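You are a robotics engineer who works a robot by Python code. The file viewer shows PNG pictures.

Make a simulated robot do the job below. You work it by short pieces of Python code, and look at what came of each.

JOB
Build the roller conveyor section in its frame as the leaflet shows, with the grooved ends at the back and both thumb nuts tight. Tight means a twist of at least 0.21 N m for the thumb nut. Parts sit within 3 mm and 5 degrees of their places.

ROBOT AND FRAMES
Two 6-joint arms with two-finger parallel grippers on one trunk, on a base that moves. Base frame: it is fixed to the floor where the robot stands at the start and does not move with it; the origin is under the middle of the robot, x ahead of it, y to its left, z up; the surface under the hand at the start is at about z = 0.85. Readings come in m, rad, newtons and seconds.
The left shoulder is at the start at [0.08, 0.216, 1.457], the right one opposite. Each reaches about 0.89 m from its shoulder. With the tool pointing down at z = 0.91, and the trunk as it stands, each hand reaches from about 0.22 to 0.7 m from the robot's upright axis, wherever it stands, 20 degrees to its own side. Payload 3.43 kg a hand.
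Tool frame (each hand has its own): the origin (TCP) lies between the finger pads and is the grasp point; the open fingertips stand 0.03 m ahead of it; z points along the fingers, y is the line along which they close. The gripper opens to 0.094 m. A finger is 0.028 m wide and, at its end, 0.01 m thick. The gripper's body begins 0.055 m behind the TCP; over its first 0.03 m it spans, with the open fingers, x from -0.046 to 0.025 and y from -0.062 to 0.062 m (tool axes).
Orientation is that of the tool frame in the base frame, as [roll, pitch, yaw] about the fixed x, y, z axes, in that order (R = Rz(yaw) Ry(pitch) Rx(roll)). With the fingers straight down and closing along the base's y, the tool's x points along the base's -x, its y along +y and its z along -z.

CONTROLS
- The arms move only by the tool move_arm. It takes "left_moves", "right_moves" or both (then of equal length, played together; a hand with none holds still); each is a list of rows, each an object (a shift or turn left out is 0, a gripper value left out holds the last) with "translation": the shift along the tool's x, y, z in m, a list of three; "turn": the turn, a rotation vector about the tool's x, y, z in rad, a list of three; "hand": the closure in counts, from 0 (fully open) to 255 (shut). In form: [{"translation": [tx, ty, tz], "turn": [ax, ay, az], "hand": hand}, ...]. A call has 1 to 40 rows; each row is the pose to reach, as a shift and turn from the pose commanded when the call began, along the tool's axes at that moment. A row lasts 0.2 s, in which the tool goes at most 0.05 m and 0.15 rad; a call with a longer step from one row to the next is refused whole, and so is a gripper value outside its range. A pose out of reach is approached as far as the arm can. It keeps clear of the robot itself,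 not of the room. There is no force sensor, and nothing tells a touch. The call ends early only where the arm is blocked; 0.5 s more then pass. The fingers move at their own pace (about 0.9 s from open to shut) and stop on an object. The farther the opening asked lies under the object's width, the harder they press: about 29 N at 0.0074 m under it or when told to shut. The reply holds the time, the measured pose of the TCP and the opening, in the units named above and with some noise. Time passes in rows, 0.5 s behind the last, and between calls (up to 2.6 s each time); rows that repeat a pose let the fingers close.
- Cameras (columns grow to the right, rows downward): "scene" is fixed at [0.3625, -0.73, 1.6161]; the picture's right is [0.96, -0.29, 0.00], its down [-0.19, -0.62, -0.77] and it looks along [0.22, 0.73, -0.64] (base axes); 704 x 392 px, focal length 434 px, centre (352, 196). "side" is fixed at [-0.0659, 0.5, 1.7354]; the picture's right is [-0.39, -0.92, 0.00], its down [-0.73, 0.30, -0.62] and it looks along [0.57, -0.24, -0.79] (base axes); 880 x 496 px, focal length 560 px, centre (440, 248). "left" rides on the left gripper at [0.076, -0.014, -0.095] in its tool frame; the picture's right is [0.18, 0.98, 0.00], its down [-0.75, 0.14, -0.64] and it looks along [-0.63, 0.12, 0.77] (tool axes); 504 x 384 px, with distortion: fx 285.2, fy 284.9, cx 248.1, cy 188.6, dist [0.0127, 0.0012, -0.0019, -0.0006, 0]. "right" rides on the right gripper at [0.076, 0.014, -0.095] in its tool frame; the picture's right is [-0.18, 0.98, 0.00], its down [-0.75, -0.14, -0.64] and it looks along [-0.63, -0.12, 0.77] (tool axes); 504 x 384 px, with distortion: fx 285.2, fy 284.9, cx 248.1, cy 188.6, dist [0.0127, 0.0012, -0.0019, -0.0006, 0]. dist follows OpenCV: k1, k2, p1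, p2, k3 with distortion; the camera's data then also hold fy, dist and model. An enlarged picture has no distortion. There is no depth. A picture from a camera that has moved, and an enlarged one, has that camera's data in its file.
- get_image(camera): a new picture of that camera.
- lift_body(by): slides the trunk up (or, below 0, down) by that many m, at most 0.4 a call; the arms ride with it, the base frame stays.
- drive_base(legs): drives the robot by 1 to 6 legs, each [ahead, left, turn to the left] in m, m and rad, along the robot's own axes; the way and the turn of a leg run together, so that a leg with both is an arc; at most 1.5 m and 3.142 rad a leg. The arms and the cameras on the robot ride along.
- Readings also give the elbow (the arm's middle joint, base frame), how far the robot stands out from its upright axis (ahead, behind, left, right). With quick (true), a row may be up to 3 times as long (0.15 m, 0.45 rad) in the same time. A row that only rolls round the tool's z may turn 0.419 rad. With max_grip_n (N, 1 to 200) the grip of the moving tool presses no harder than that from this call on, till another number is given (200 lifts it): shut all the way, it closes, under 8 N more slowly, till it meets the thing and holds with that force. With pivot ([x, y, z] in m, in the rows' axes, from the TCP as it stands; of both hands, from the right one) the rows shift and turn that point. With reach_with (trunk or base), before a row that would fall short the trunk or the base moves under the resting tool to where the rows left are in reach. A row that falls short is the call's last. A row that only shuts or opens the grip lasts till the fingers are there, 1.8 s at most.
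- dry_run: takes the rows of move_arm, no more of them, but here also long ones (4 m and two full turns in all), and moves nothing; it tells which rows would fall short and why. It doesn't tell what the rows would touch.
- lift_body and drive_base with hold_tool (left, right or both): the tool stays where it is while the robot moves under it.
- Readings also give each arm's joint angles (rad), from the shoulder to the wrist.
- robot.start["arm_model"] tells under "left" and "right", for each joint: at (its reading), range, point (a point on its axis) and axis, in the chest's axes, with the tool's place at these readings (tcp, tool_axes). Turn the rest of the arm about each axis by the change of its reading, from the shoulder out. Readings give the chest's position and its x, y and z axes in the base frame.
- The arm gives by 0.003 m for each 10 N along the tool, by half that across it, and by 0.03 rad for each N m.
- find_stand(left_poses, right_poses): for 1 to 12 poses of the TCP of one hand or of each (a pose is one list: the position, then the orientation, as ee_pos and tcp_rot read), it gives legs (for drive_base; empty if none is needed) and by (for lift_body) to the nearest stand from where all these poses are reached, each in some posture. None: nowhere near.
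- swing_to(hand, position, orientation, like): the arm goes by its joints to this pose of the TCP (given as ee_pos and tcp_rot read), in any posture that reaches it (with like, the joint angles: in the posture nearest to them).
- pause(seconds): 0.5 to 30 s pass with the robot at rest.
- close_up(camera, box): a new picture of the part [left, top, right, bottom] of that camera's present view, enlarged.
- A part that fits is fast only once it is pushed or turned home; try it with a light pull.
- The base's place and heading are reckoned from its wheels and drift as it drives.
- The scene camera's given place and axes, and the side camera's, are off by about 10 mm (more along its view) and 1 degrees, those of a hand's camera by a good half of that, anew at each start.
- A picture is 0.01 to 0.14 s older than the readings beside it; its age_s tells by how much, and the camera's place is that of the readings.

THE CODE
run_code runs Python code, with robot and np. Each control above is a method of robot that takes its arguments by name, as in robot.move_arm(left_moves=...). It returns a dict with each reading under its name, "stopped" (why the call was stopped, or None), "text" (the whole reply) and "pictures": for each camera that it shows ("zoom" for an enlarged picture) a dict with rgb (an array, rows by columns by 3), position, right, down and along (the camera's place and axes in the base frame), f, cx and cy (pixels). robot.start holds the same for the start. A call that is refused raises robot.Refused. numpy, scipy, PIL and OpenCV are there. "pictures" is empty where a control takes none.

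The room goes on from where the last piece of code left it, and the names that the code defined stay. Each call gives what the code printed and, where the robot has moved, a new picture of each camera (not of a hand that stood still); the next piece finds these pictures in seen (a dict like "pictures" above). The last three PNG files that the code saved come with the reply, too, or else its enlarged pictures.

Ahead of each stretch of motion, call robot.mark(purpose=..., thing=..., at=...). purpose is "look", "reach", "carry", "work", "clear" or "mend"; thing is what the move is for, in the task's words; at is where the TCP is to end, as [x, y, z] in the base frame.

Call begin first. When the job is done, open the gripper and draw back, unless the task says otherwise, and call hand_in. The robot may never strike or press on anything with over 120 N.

Request:
begin()

```text
The code runs in /workdir/runs/start0.
time_s: 0.0
left_ee_pos: [0.4697, 0.4155, 0.9992]
left_tcp_rot: [3.141, 0.0, -3.141]
left_finger_gap: 0.0939
left_joint angles: [0.476, 0.267, 0.0, 1.7, 0.0, -1.967, -0.476]
left_elbow: [0.1967, 0.2751, 1.1173]
right_ee_pos: [0.657, -0.44, 1.1195]
right_tcp_rot: [3.141, 0.0, 3.141]
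right_finger_gap: 0.0939
right_joint angles: [0.37, 0.901, 0.0, 0.993, 0.0, -1.894, -0.37]
right_elbow: [0.3674, -0.3255, 1.259]
trunk travel left (down, up): [-0.788, 0.052]
robot x, y, heading: [-0.002, 0.001, 0.001]
stands out: [0.707, 0.332, 0.479, 0.502]
chest position: [0.0022, -0.0002, 1.4561]
chest axes: [[1.0, 0.0, -0.0003], [0.0, 1.0, 0.0], [0.0003, 0.0, 1.0]]
at 0 s; pictures: scene, right, left, side
```

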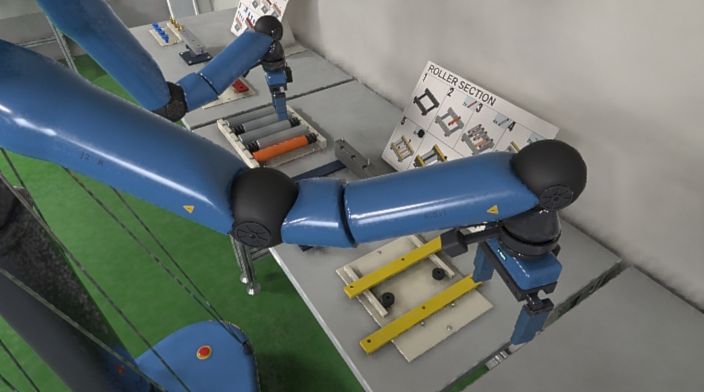

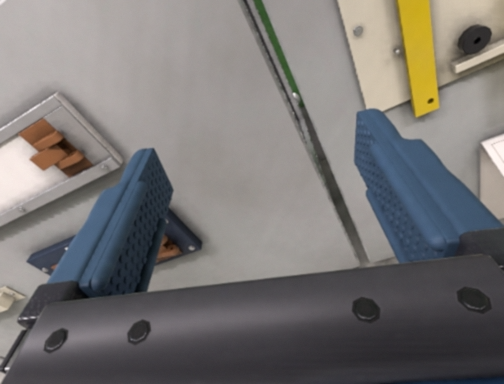

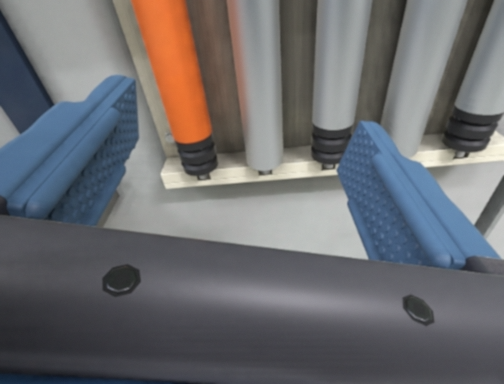

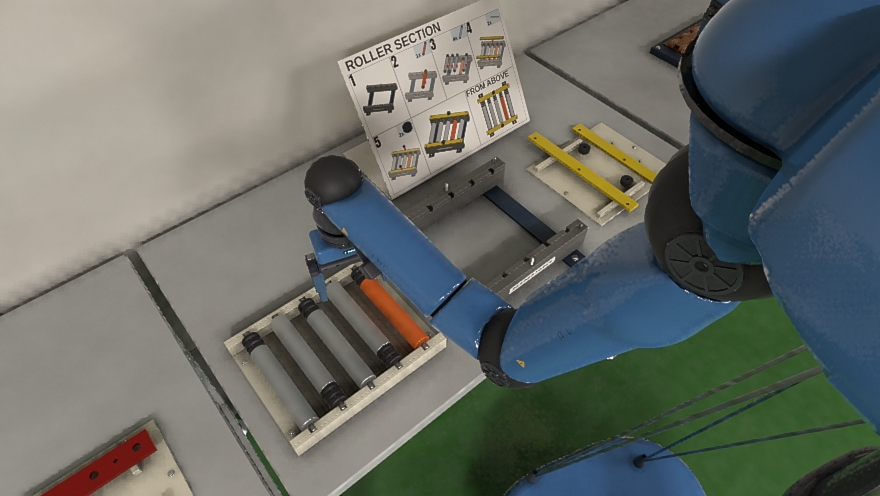

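```python
import pprint
print(robot.start.keys())
pprint.pprint(robot.start['arm_model'])
from PIL import Image
def save(p,name,scale=1):
    im=Image.fromarray(p['rgb'])
    if scale!=1: im=im.resize((int(im.width*scale),int(im.height*scale)),Image.LANCZOS)
    im.save(name)
r=robot.close_up(camera='side',box=[330,0,540,200]); save(r['pictures']['zoom'],'a.png')
print({k:v for k,v in r['pictures']['zoom'].items() if k!='rgb'}, r['pictures']['zoom']['rgb'].shape)
r=robot.close_up(camera='side',box=[440,60,540,160]); save(r['pictures']['zoom'],'b.png')
r=robot.close_up(camera='side',box=[390,140,610,310]); save(r['pictures']['zoom'],'c.png')
```

```text
dict_keys(['stopped', 'text', 'time_s', 'left_ee_pos', 'left_tcp_rot', 'left_finger_gap', 'left_joint angles', 'left_elbow', 'right_ee_pos', 'right_tcp_rot', 'right_finger_gap', 'right_joint angles', 'right_elbow', 'trunk travel left (down, up)', 'robot x, y, heading', 'stands out', 'chest position', 'chest axes', 'pictures', 'arm_model'])
{'left': {'at': [0.47682, 0.26651, 0.0, 1.69995, 0.0, -1.96646, -0.47682],
          'axis': [[-0.0003, 0.0, 1.0],
                   [0.4589, -0.8885, 0.0001],
                   [0.0, 0.0, 0.0],
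                   [0.4589, -0.8885, 0.0001],
                   [-0.8197, -0.4235, -0.3856],
                   [0.459, -0.8885, 0.0001],
                   [-0.0003, -0.0001, 1.0]],
          'point': [[0.0796, 0.2157, 0.1021],
                    [0.0796, 0.2156, 0.0002],
                    [0.1051, 0.2288, -0.1047],
                    [0.1962, 0.2758, -0.3396],
                    [0.2922, 0.3254, -0.3346],
                    [0.4692, 0.4169, -0.2513],
                    [0.4692, 0.4169, -0.3213]],
          'range': [[-1.8675, 1.8675],
                    [-1.15192, 2.16421],
                    [0.0, 0.0],
                    [0.03491, 2.56563],
                    [-2.86234, 2.86234],
                    [-2.00713, 2.00713],
                    [-3.00197, 3.00197]],
          'slides': [False, False, False, False, False, False, False],
          'tcp': [0.4693, 0.4169, -0.4563],
          'tool_axes': [[-1.0, 0.0, -0.0003],
                        [0.0, 1.0, 0.0001],
                        [0.0003, 0.0001, -1.0]]},
 'right': {'at': [0.37071, 0.89989, 0.0, 0.99292, 0.0, -1.89281, -0.37018],
           'axis': [[0.0003, 0.0, -1.0],
                    [-0.3623, -0.9321, -0.0001],
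                    [0.0, 0.0, 0.0],
                    [-0.3623, -0.9321, -0.0001],
                    [0.8841, -0.3437, 0.3167],
                    [-0.3623, -0.9321, -0.0001],
                    [0.0003, 0.0, -1.0]],
           'point': [[0.0796, -0.2156, 0.1021],
                     [0.0796, -0.2156, 0.0002],
                     [0.159, -0.2465, -0.0673],
                     [0.3657, -0.3268, -0.196],
                     [0.4665, -0.366, -0.1989],
                     [0.6574, -0.4402, -0.1305],
                     [0.6574, -0.4402, -0.2005]],
           'range': [[-1.8675, 1.8675],
                     [-1.15192, 2.16421],
                     [0.0, 0.0],
                     [0.03491, 2.56563],
                     [-2.86234, 2.86234],
                     [-2.00713, 2.00713],
                     [-3.00197, 3.00197]],
           'slides': [False, False, False, False, False, False, False],
           'tcp': [0.6574, -0.4402, -0.3355],
           'tool_axes': [[-1.0, 0.0005, -0.0003],
                         [0.0005, 1.0, 0.0],
                         [0.0003, 0.0, -1.0]]}}
{'position': array([-0.0659,  0.5   ,  1.7354]), 'right': array([-0.387 , -0.9221,  0.    ]), 'down': array([-0.7251,  0.3043, -0.6178]), 'along': array([ 0.5696, -0.2391, -0.7863]), 'f': 1388.0, 'cx': 452.4, 'cy': 615.0, 'age_s': 0.036} (496, 880, 3)
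at 0 s; pictures: a.png, b.png, c.png
```

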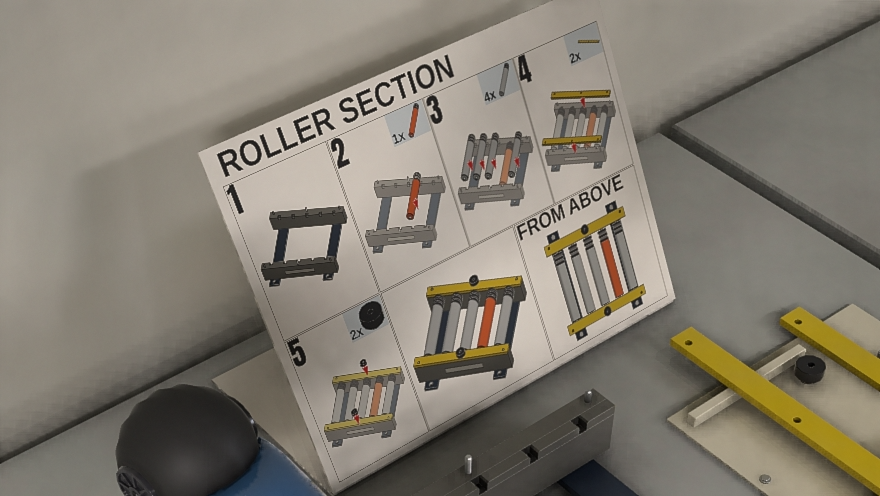

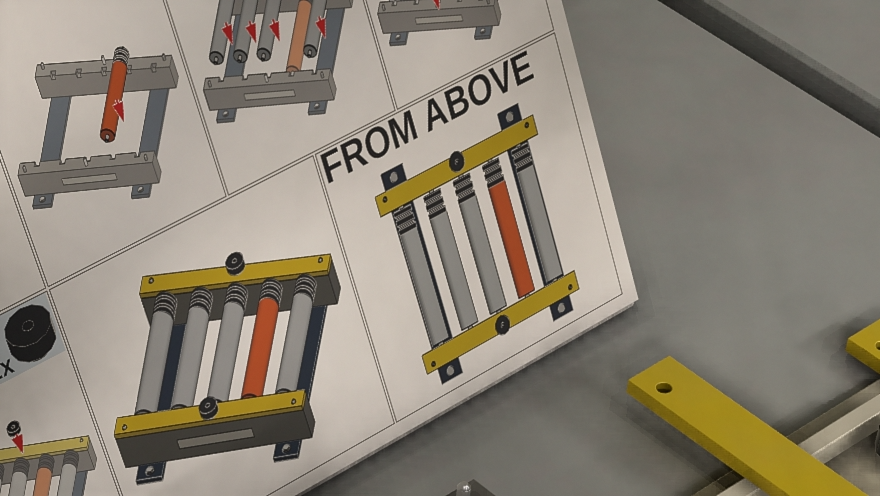

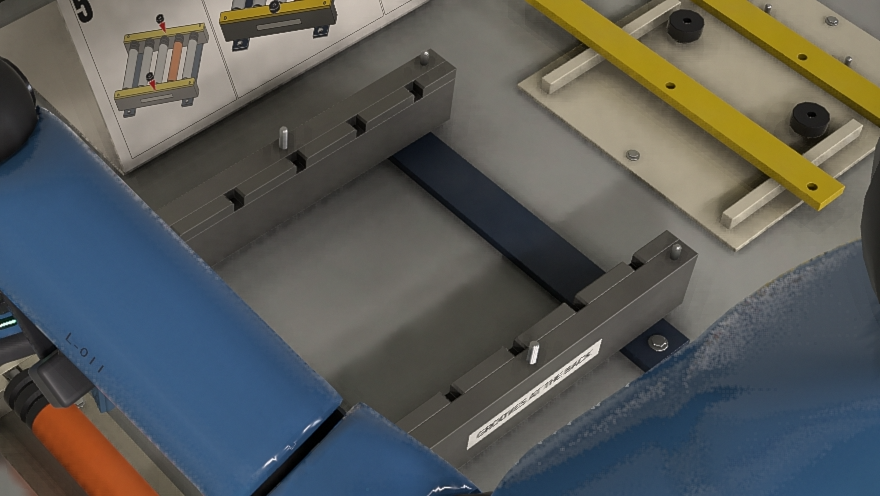

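```python
Z={}
def zoom(cam,box,name):
    r=robot.close_up(camera=cam,box=box); p=r['pictures']['zoom']; save(p,name+'.png'); Z[name]=p; return p
zoom('side',[215,250,455,460],'s_tray')
zoom('side',[515,110,675,235],'s_bars')
zoom('scene',[325,215,505,370],'c_bars')
```

```text
at 0 s; pictures: s_tray.png, s_bars.png, c_bars.png
```

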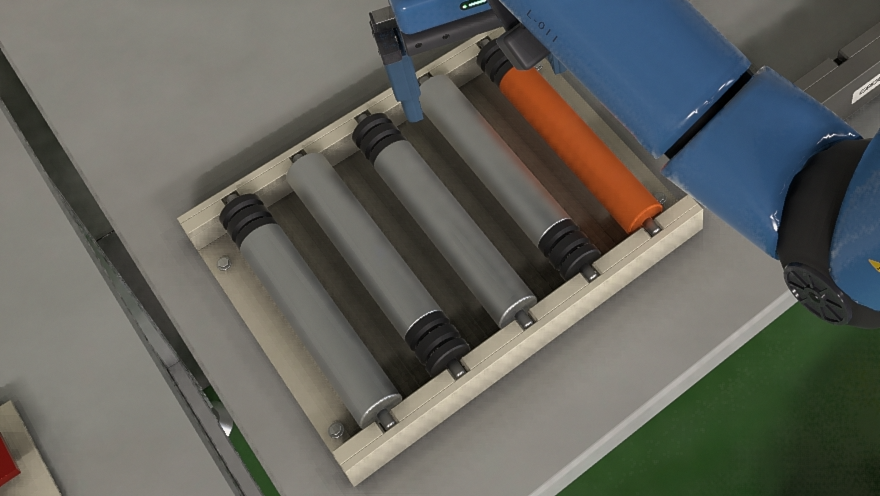

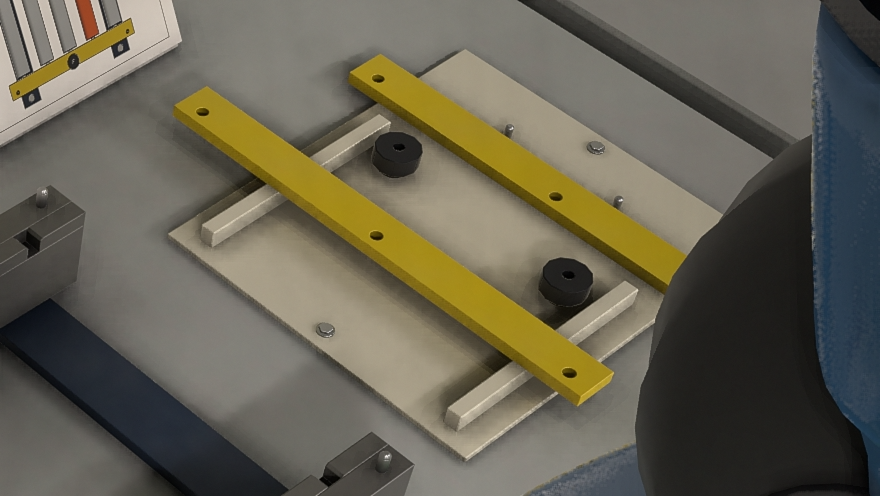

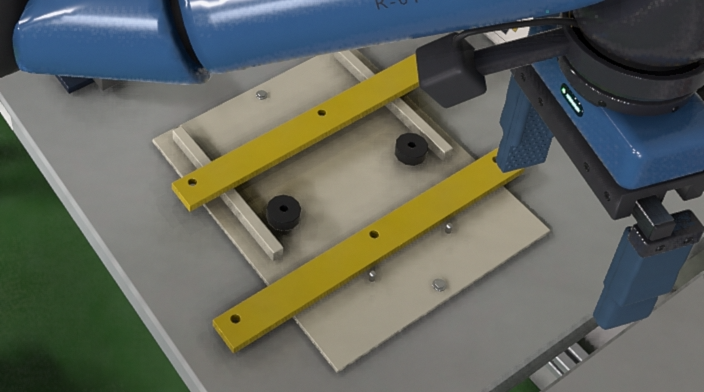

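```python
zoom('scene',[205,85,345,185],'c_tray')
zoom('scene',[280,120,420,260],'c_frame')
zoom('side',[430,5,520,85],'s_leaf')
```

```text
at 0 s; pictures: c_tray.png, c_frame.png, s_leaf.png
```

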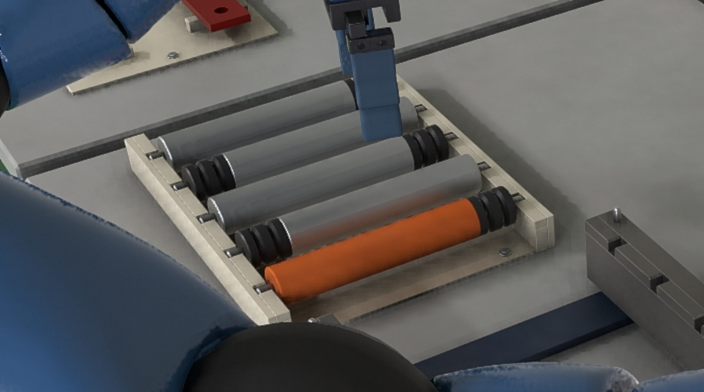

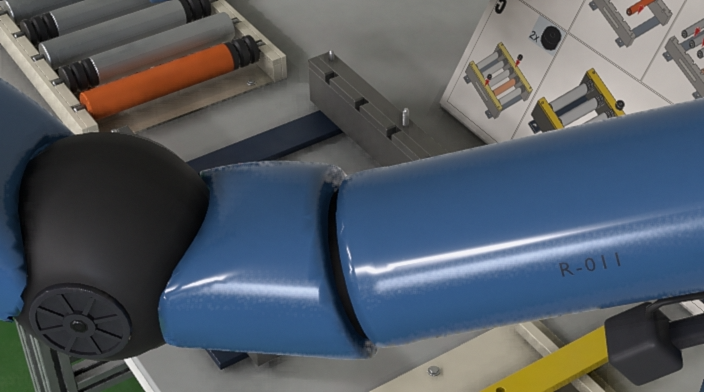

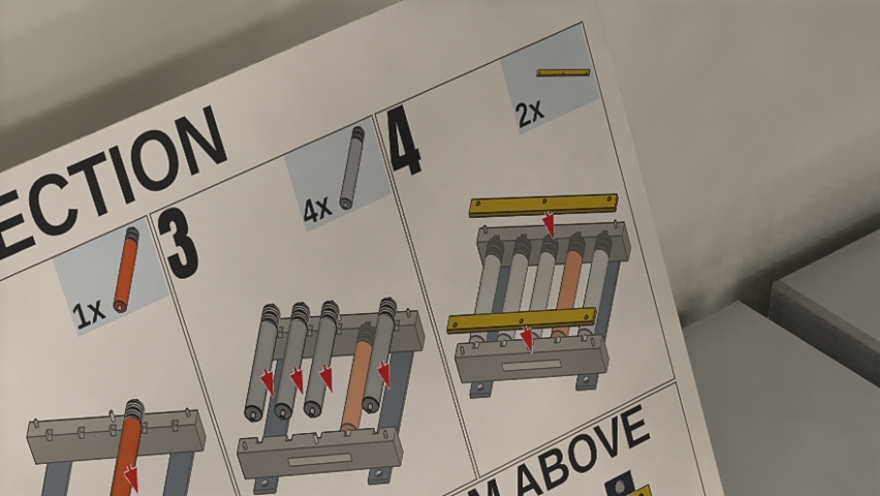

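```python
def ray(p,u,v):
    d=np.array(p['along'])+np.array(p['right'])*(u-p['cx'])/p['f']+np.array(p['down'])*(v-p['cy'])/p['f']
    return np.array(p['position']),d/np.linalg.norm(d)
def onz(p,u,v,z):
    o,d=ray(p,u,v); return o+d*(z-o[2])/d[2]
def tri(*obs):
    A=np.zeros((3,3));b=np.zeros(3);rs=[]
    for p,u,v in obs:
        o,d=ray(p,u,v);M=np.eye(3)-np.outer(d,d);A+=M;b+=M@o;rs.append((o,M))
    x=np.linalg.solve(A,b)
    return x,[round(float(np.linalg.norm(M@(x-o))),4) for o,M in rs]
def proj(p,X):
    d=np.array(X)-p['position'];z=d@p['along']
    return np.array([p['cx']+p['f']*(d@p['right'])/z,p['cy']+p['f']*(d@p['down'])/z])
np.set_printoptions(precision=4,suppress=True,linewidth=150)
sb,cb=Z['s_bars'],Z['c_bars']
for n,a,b in [('bar1 mid',(376,236),(322,113)),('bar1 near',(569,373),(192,182)),('bar2 mid',(555,197),(374,234)),('nutfar',(399,147),(411,145)),('nutnear',(569,275),(284,208)),('bolt',(325,329),(262,95)),('bolt2',(596,147),(439,284)),('pin1',(510,128),(449,227)),('pin2',(619,200),(372,274)),('platecorner',(467,459),(153,141)),('platecorner',(465,50),(550,230))]:
    print(n,*tri((sb,*a),(cb,*b)))
st,ct=Z['s_tray'],Z['c_tray']
for n,a,b in [('ax0 near',(655,231),(257,289)),('ax1 near',(592,276),(225,254)),('ax2',(527,323),(199,219)),('ax3',(459,373),(174,187)),('ax4',(389,423),(150,156))]:
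    print(n,*tri((st,*a),(ct,*b)))
print(robot.start['pictures'].keys(), {k:v for k,v in robot.start['pictures']['left'].items() if k!='rgb'})
zoom('side',[470,145,520,195],'s_fr1')
zoom('side',[545,210,595,270],'s_fr2')
zoom('scene',[390,270,470,350],'c_bar2')
```

```text
bar1 mid [ 0.6567 -0.1337  0.8687] [0.0079, 0.0079]
bar1 near [ 0.5247 -0.1722  0.8686] [0.0059, 0.0059]
bar2 mid [ 0.6551 -0.2563  0.8542] [0.007, 0.007]
nutfar [ 0.7186 -0.1881  0.8653] [0.008, 0.008]
nutnear [ 0.5901 -0.2178  0.8651] [0.0067, 0.0067]
bolt [ 0.6189 -0.082   0.8505] [0.0076, 0.0076]
bolt2 [ 0.6884 -0.3103  0.8466] [0.007, 0.007]
pin1 [ 0.7175 -0.2674  0.853 ] [0.0074, 0.0074]
pin2 [ 0.639  -0.2898  0.853 ] [0.0065, 0.0065]
platecorner [ 0.5083 -0.1032  0.8482] [0.0065, 0.0065]
platecorner [ 0.7991 -0.2904  0.8448] [0.0089, 0.0089]
ax0 near [0.3714 0.3473 0.8814] [0.008, 0.008]
ax1 near [0.3544 0.4014 0.8818] [0.0069, 0.0069]
ax2 [0.3391 0.4552 0.8824] [0.0078, 0.0078]
ax3 [0.3236 0.5089 0.8822] [0.0084, 0.0084]
ax4 [0.3082 0.5611 0.8835] [0.0087, 0.0087]
dict_keys(['scene', 'right', 'left', 'side']) {'position': array([0.3939, 0.4025, 1.0939]), 'right': array([-0.184 ,  0.9829,  0.0003]), 'down': array([0.7536, 0.1408, 0.6421]), 'along': array([ 0.6311,  0.1184, -0.7666]), 'f': 285.2, 'cx': 248.1, 'cy': 188.6, 'fy': 284.9, 'dist': array([ 0.0127,  0.0012, -0.0019, -0.0006,  0.    ]), 'model': 'radial', 'age_s': 0.055}
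at 0 s; pictures: s_fr1.png, s_fr2.png, c_bar2.png
```

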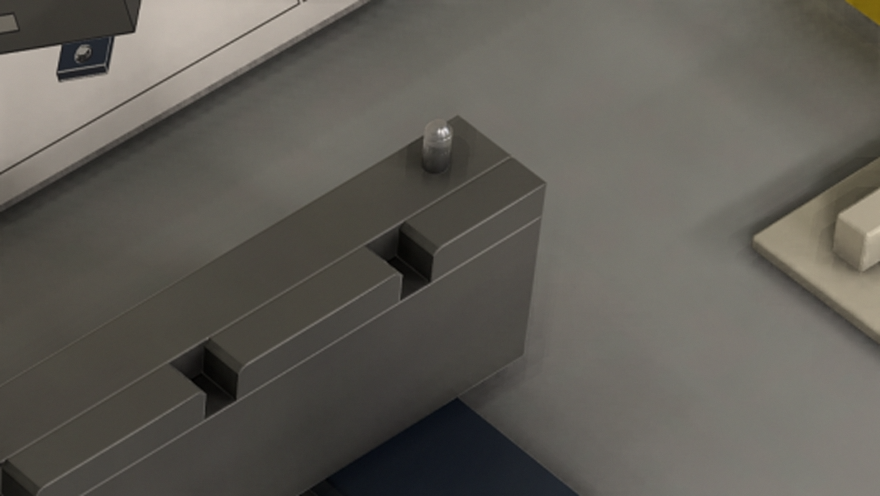

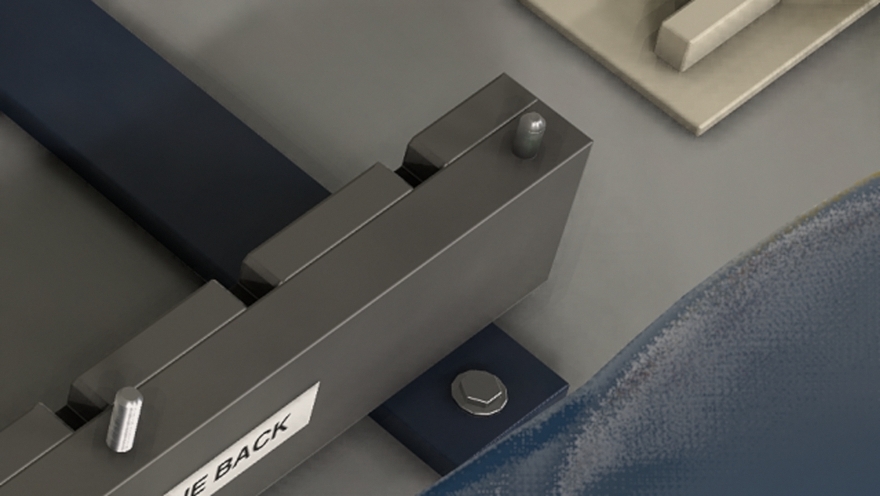

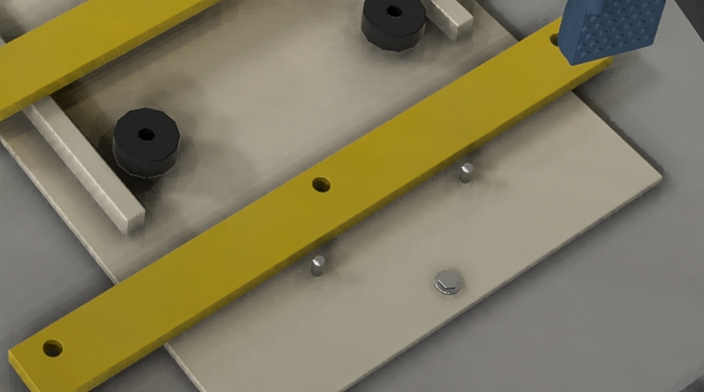

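```python
zoom('left',[0,0,504,384],'l0')
zoom('left',[60,50,200,200],'l0_fa')
zoom('left',[300,100,440,250],'l0_fb')
for k in ['l0','l0_fa']: print({kk:v for kk,v in Z[k].items() if kk!='rgb'},Z[k]['rgb'].shape)
```

```text
{'position': array([0.3939, 0.4025, 1.0939]), 'right': array([-0.184 ,  0.9829,  0.0003]), 'down': array([0.7536, 0.1408, 0.6421]), 'along': array([ 0.6311,  0.1184, -0.7666]), 'f': 285.7, 'cx': 247.8, 'cy': 187.2, 'age_s': 0.055} (383, 504, 3)
{'position': array([0.3939, 0.4025, 1.0939]), 'right': array([-0.184 ,  0.9829,  0.0003]), 'down': array([0.7536, 0.1408, 0.6421]), 'along': array([ 0.6311,  0.1184, -0.7666]), 'f': 730.5, 'cx': 552.5, 'cy': 353.0, 'age_s': 0.055} (383, 504, 3)
at 0 s; pictures: l0.png, l0_fa.png, l0_fb.png
```

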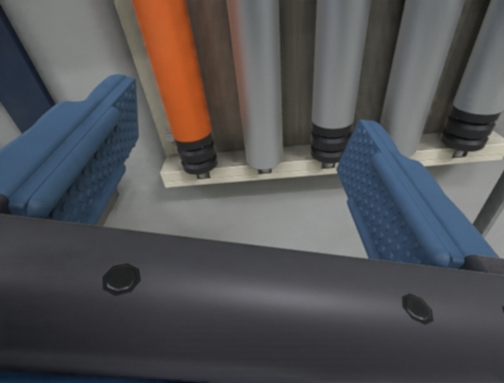

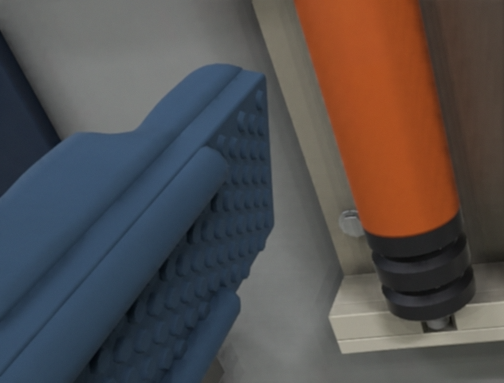

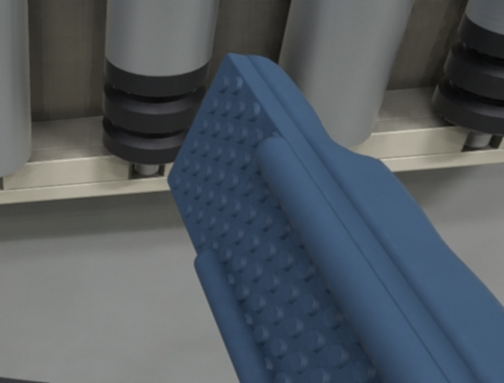

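```python
zoom('side',[290,245,370,315],'s_lf')
zoom('scene',[255,80,315,135],'c_lf')
zoom('side',[355,335,445,400],'s_ax')
```

```text
at 0 s; pictures: s_lf.png, c_lf.png, s_ax.png
```

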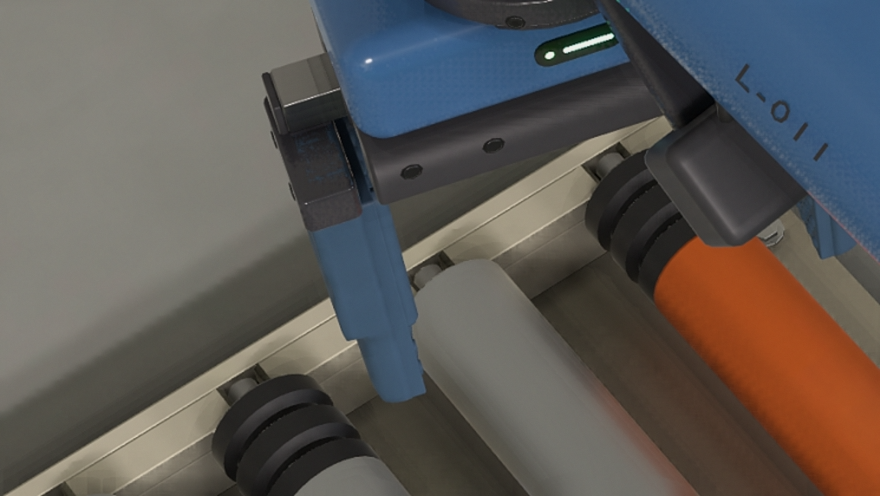

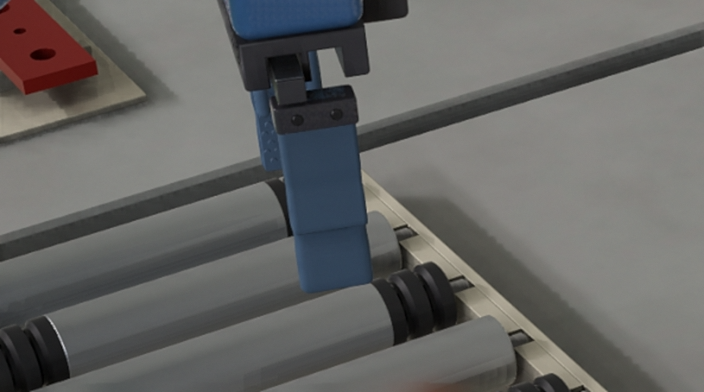

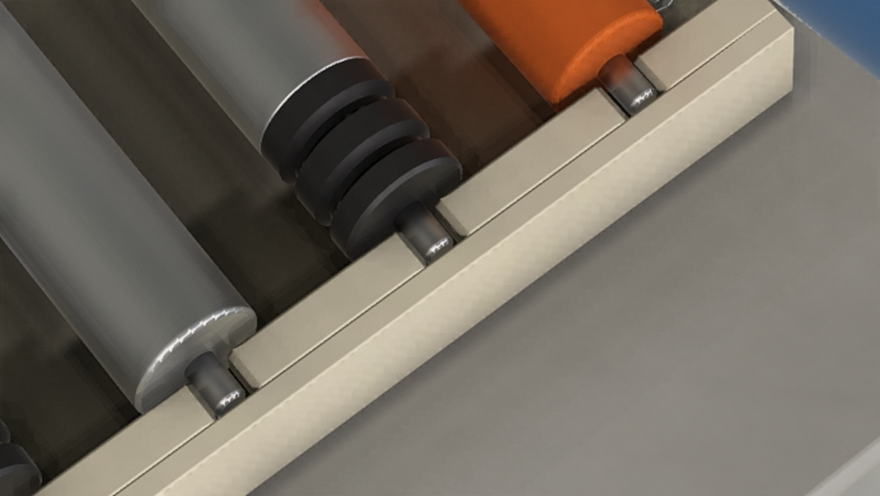

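```python
from scipy.spatial.transform import Rotation as Rot
def pose(r,h):
    return np.array(r[h+'_ee_pos']),Rot.from_euler('xyz',r[h+'_tcp_rot']).as_matrix()
P,R=pose(robot.start,'left')
for k in ['l0_fa','l0_fb','s_lf','c_lf']:
    for x in (0.014,-0.014):
        for y in (-0.047,0.047,-0.057,0.057):
            print(k,x,y,proj(Z[k],P+R@[x,y,0.03]))
zoom('scene',[495,300,565,355],'c_rf')
zoom('right',[90,130,210,250],'r0_fa')
zoom('right',[320,90,440,210],'r0_fb')
P,R=pose(robot.start,'right')
for k in ['r0_fa','r0_fb','c_rf']:
    for x in (0.014,-0.014):
        for y in (-0.047,0.047,-0.057,0.057):
            print(k,x,y,proj(Z[k],P+R@[x,y,0.03]))
```

```text
l0_fa 0.014 -0.047 [301.8083 138.902 ]
l0_fa 0.014 0.047 [797.85   223.8212]
l0_fa 0.014 -0.057 [244.0528 129.0146]
l0_fa 0.014 0.057 [846.1031 232.0818]
l0_fa -0.014 -0.047 [306.386 268.38 ]
l0_fa -0.014 0.047 [747.0917 334.8996]
l0_fa -0.014 -0.057 [255.6055 260.7152]
l0_fa -0.014 0.057 [790.4037 341.4371]
l0_fb 0.014 -0.047 [-307.9681   12.2054]
l0_fb 0.014 0.047 [186.444   96.8456]
l0_fb 0.014 -0.057 [-365.5338    2.3505]
l0_fb 0.014 0.057 [234.5385 105.0791]
l0_fb -0.014 -0.047 [-303.4055  141.258 ]
l0_fb -0.014 0.047 [135.8523 207.5591]
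l0_fb -0.014 -0.057 [-354.0191  133.6184]
l0_fb -0.014 0.057 [179.0221 214.0751]
s_lf 0.014 -0.047 [875.9864 256.1302]
s_lf 0.014 0.047 [489.1875 386.8499]
s_lf 0.014 -0.057 [916.0353 242.5956]
s_lf 0.014 0.057 [446.9056 401.1391]
s_lf -0.014 -0.047 [836.3255 167.1733]
s_lf -0.014 0.047 [455.2307 293.4683]
s_lf -0.014 -0.057 [875.802  154.0908]
s_lf -0.014 0.057 [413.5916 307.2675]
c_lf 0.014 -0.047 [264.73   329.9414]
c_lf 0.014 0.047 [230.4508 219.2445]
c_lf 0.014 -0.057 [268.6017 342.444 ]
c_lf 0.014 0.057 [227.0147 208.1486]
c_lf -0.014 -0.047 [333.9387 319.5229]
c_lf -0.014 0.047 [296.203  209.8898]
c_lf -0.014 -0.057 [338.1996 331.9019]
c_lf -0.014 0.057 [292.4194 198.8974]
r0_fa 0.014 -0.047 [251.3526  22.2465]
r0_fa 0.014 0.047 [860.6463 -83.0914]
r0_fa 0.014 -0.057 [192.0975  32.4908]
r0_fa 0.014 0.057 [931.6059 -95.3593]
r0_fa -0.014 -0.047 [314.7833 159.6142]
r0_fa -0.014 0.047 [857.1161  76.959 ]
r0_fa -0.014 -0.057 [261.502  167.7346]
r0_fa -0.014 0.057 [919.6288  67.4316]
r0_fb 0.014 -0.047 [-480.1936  149.2117]
r0_fb 0.014 0.047 [129.9711  43.7232]
r0_fb 0.014 -0.057 [-539.5335  159.4706]
r0_fb 0.014 0.057 [201.0321  31.4378]
r0_fb -0.014 -0.047 [-416.6723  286.7757]
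r0_fb -0.014 0.047 [126.4359 204.0024]
r0_fb -0.014 -0.057 [-470.0297  294.9078]
r0_fb -0.014 0.057 [189.0379 194.4614]
c_rf 0.014 -0.047 [144.3833 333.1771]
c_rf 0.014 0.047 [-97.2933 -57.9488]
c_rf 0.014 -0.057 [173.5206 380.3323]
c_rf 0.014 0.057 [-120.0135  -94.7188]
c_rf -0.014 -0.047 [274.9655 294.5109]
c_rf -0.014 0.047 [ 21.8122 -88.8626]
c_rf -0.014 -0.057 [305.4482 340.6736]
c_rf -0.014 0.057 [  -2.0161 -124.9479]
at 0 s; pictures: c_rf.png, r0_fa.png, r0_fb.png
```

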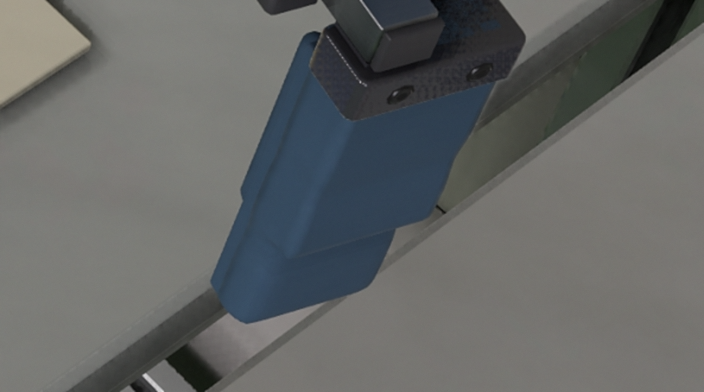

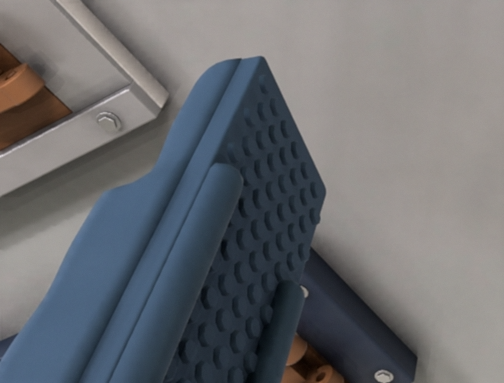

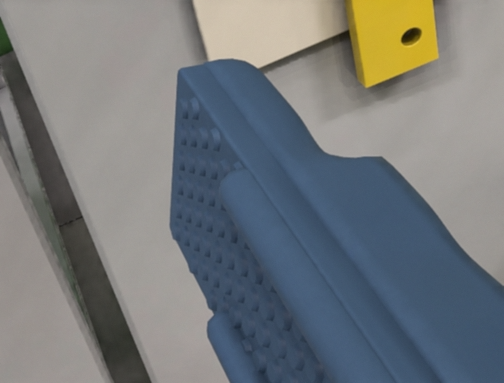

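```python
import cv2
SIZE={'side':(880,496,560,440,248),'scene':(704,392,434,352,196),'left':(504,384,285.2,248.1,188.6),'right':(504,384,285.2,248.1,188.6)}
PICS={}
def mosaic(cam,box,name,s=6):
    W,H,f0,cx0,cy0=SIZE[cam]
    l,t,r_,b=box
    out=np.zeros((int((b-t)*s),int((r_-l)*s),3),np.uint8)
    F=f0*s; CX=(cx0-l)*s; CY=(cy0-t)*s
    tw,th=W/s,H/s
    nx=max(1,int(np.ceil((r_-l-tw)/(tw-8)))+1); ny=max(1,int(np.ceil((b-t-th)/(th-8)))+1)
    ps=[];tp=[];tq=[]
    for y in np.linspace(t,max(t,b-th),ny):
        for x in np.linspace(l,max(l,r_-tw),nx):
            x0=min(max(0,x),W-tw);y0=min(max(0,y),H-th)
            rr=robot.close_up(camera=cam,box=[float(x0),float(y0),float(x0+tw),float(y0+th)]);p=rr['pictures']['zoom']
            k=F/p['f']
            M=np.array([[k,0,CX-k*p['cx']],[0,k,CY-k*p['cy']]])
            w=cv2.warpAffine(p['rgb'],M,(out.shape[1],out.shape[0]),flags=cv2.INTER_LINEAR)
            m=np.zeros(p['rgb'].shape[:2],np.uint8);m[2:-2,2:-2]=1
            m=cv2.warpAffine(m,M,(out.shape[1],out.shape[0]),flags=cv2.INTER_NEAREST)>0
            out[m]=w[m]; ps.append(p)
    q={k:np.mean([p[k] for p in ps],axis=0) for k in ('position','right','down','along')}
    q.update(rgb=out,f=F,cx=CX,cy=CY,cam=cam,name=name)
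    PICS[name]=q
    Image.fromarray(out).save('/tmp/'+name+'.jpg',quality=92)
    return q
import time
t0=time.time()
r=robot.close_up(camera='side',box=[400,200,400+880/6,200+496/6]);print({k:v for k,v in r.items() if k not in('pictures',)});print({k:v for k,v in r['pictures']['zoom'].items() if k!='rgb'})
print(time.time()-t0)
mosaic('side',[215,110,675,460],'S0');print(time.time()-t0)
mosaic('scene',[205,85,565,370],'C0');print(time.time()-t0)
```

```text
{'stopped': None, 'text': '6.00 times; it has an f, cx and cy of its own', '6.00 times; it has an f, cx and cy of its own': ''}
{'position': array([-0.0659,  0.5   ,  1.7354]), 'right': array([-0.387 , -0.9221,  0.    ]), 'down': array([-0.7251,  0.3043, -0.6178]), 'along': array([ 0.5696, -0.2391, -0.7863]), 'f': 3356.8, 'cx': 240.0, 'cy': 287.9, 'age_s': 0.036}
0.7734348773956299
17.094905376434326
28.358028888702393
at 0 s; pictures: 061_zoom.png, 062_zoom.png, 063_zoom.png
```

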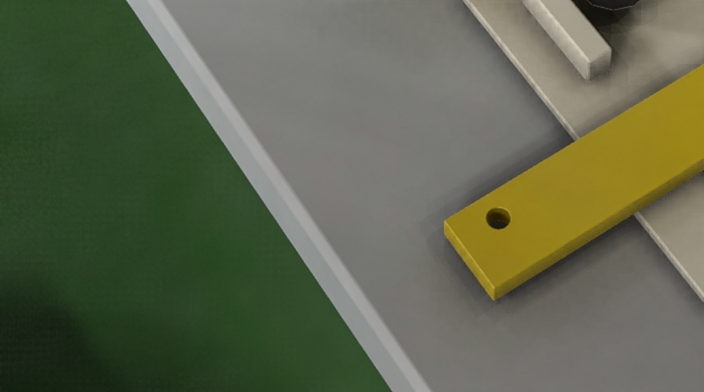

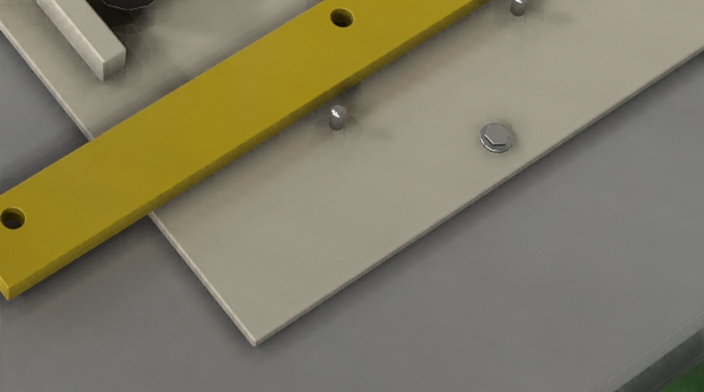

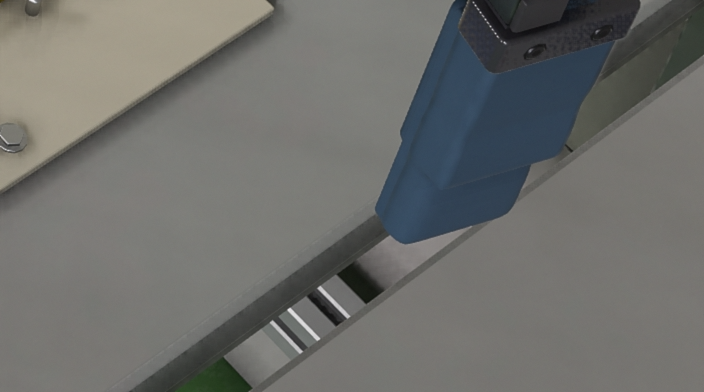

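```python
from PIL import ImageDraw
def crop(name,u,v,w=440,h=330,k=2,marks=(),step=50):
    p=PICS[name] if isinstance(name,str) else name
    u0=int(round(u-w/2));v0=int(round(v-h/2))
    im=Image.fromarray(p['rgb']).crop((u0,v0,u0+w,v0+h))
    a=np.asarray(im).astype(float)/255
    im=Image.fromarray((255*a**0.75).astype(np.uint8)).resize((int(w*k),int(h*k)),Image.BICUBIC)
    d=ImageDraw.Draw(im)
    for x in range((u0//step+1)*step,u0+w,step):
        d.line([((x-u0+.5)*k,0),((x-u0+.5)*k,6)],fill=(255,255,0));d.text(((x-u0)*k+2,6),str(x),fill=(255,255,0))
    for y in range((v0//step+1)*step,v0+h,step):
        d.line([(0,(y-v0+.5)*k),(6,(y-v0+.5)*k)],fill=(255,255,0));d.text((8,(y-v0)*k-4),str(y),fill=(255,255,0))
    for m in marks:
        x,y=(m[0]-u0+.5)*k,(m[1]-v0+.5)*k
        d.line([(x-4,y),(x+4,y)],fill=(255,0,0));d.line([(x,y-4),(x,y+4)],fill=(255,0,0))
    return im
def view(name,u0,v0,w,h,fn,k=1):
    p=PICS[name]
    a=np.asarray(Image.fromarray(p['rgb']).crop((u0,v0,u0+w,v0+h))).astype(float)/255
    Image.fromarray((255*a**0.75).astype(np.uint8)).resize((int(w*k),int(h*k)),Image.BICUBIC).save(fn)
view('S0',1100,200,1200,950,'a.png')
view('S0',1800,0,950,750,'b.png')
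view('C0',700,800,1100,900,'c.png')
```

```text
at 0 s; pictures: a.png, b.png, c.png
```

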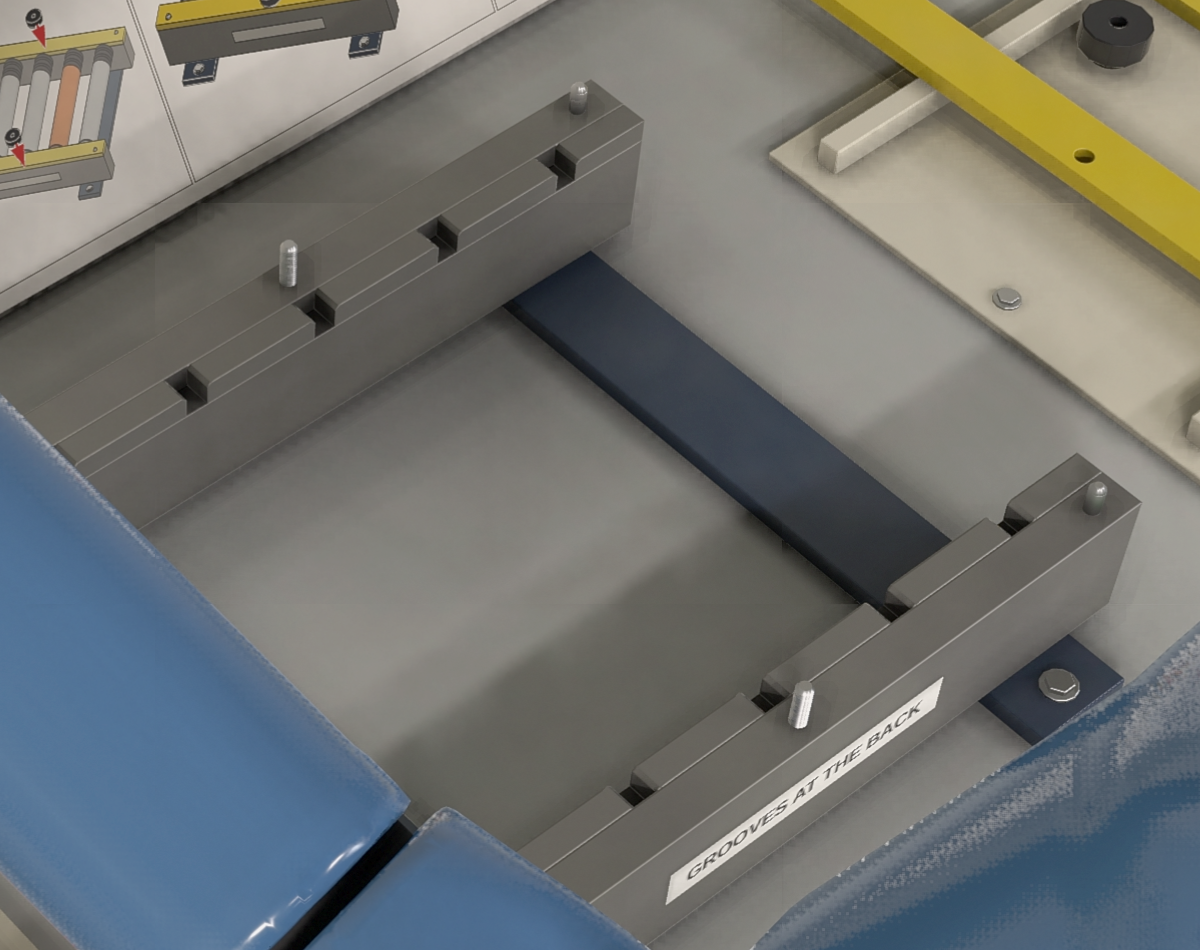

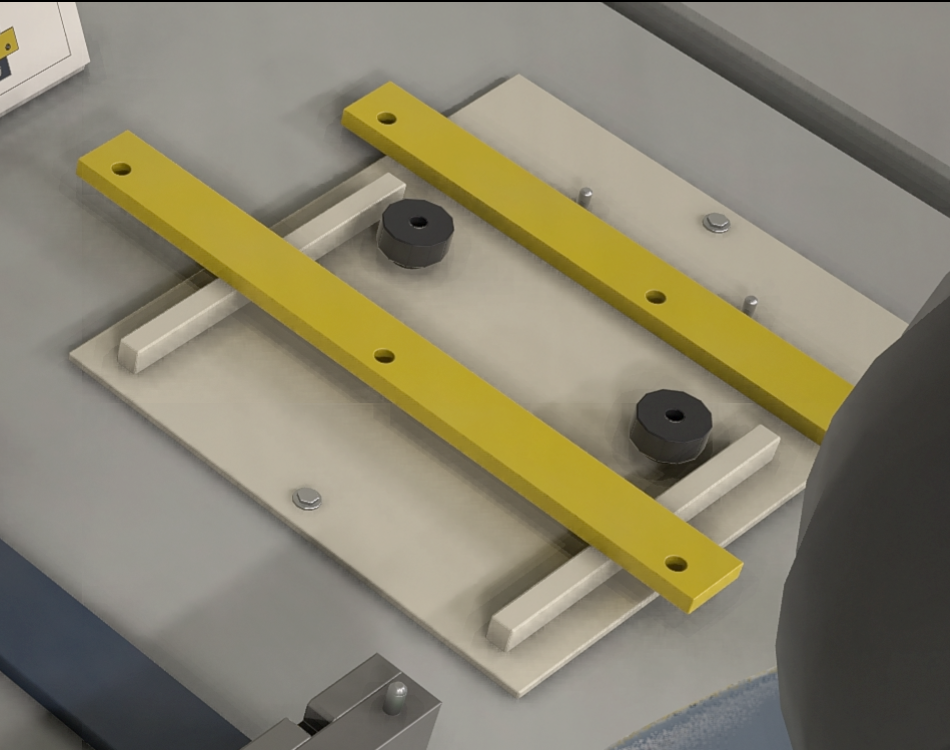

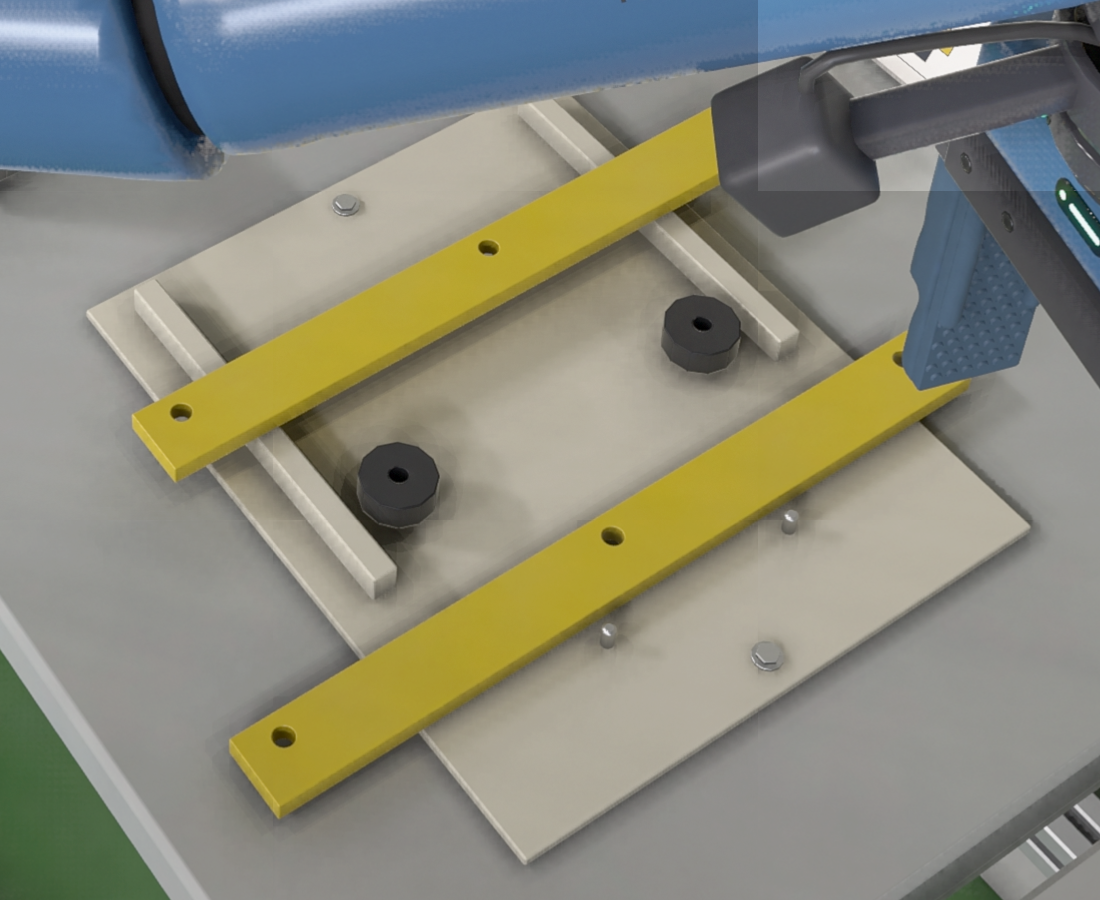

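```python
def handpic(cam,name,r,s=3,box=(0,0,504,290)):
    q=mosaic(cam,list(box),name,s); q['tcp'],q['R']=pose(r,cam); return q
handpic('left','L0',robot.start); handpic('right','R0',robot.start)
view('L0',0,0,1512,870,'a.png')
view('R0',0,0,1512,870,'b.png')
view('S0',0,850,1450,1250,'c.png')
```

```text
at 0 s; pictures: a.png, b.png, c.png
```

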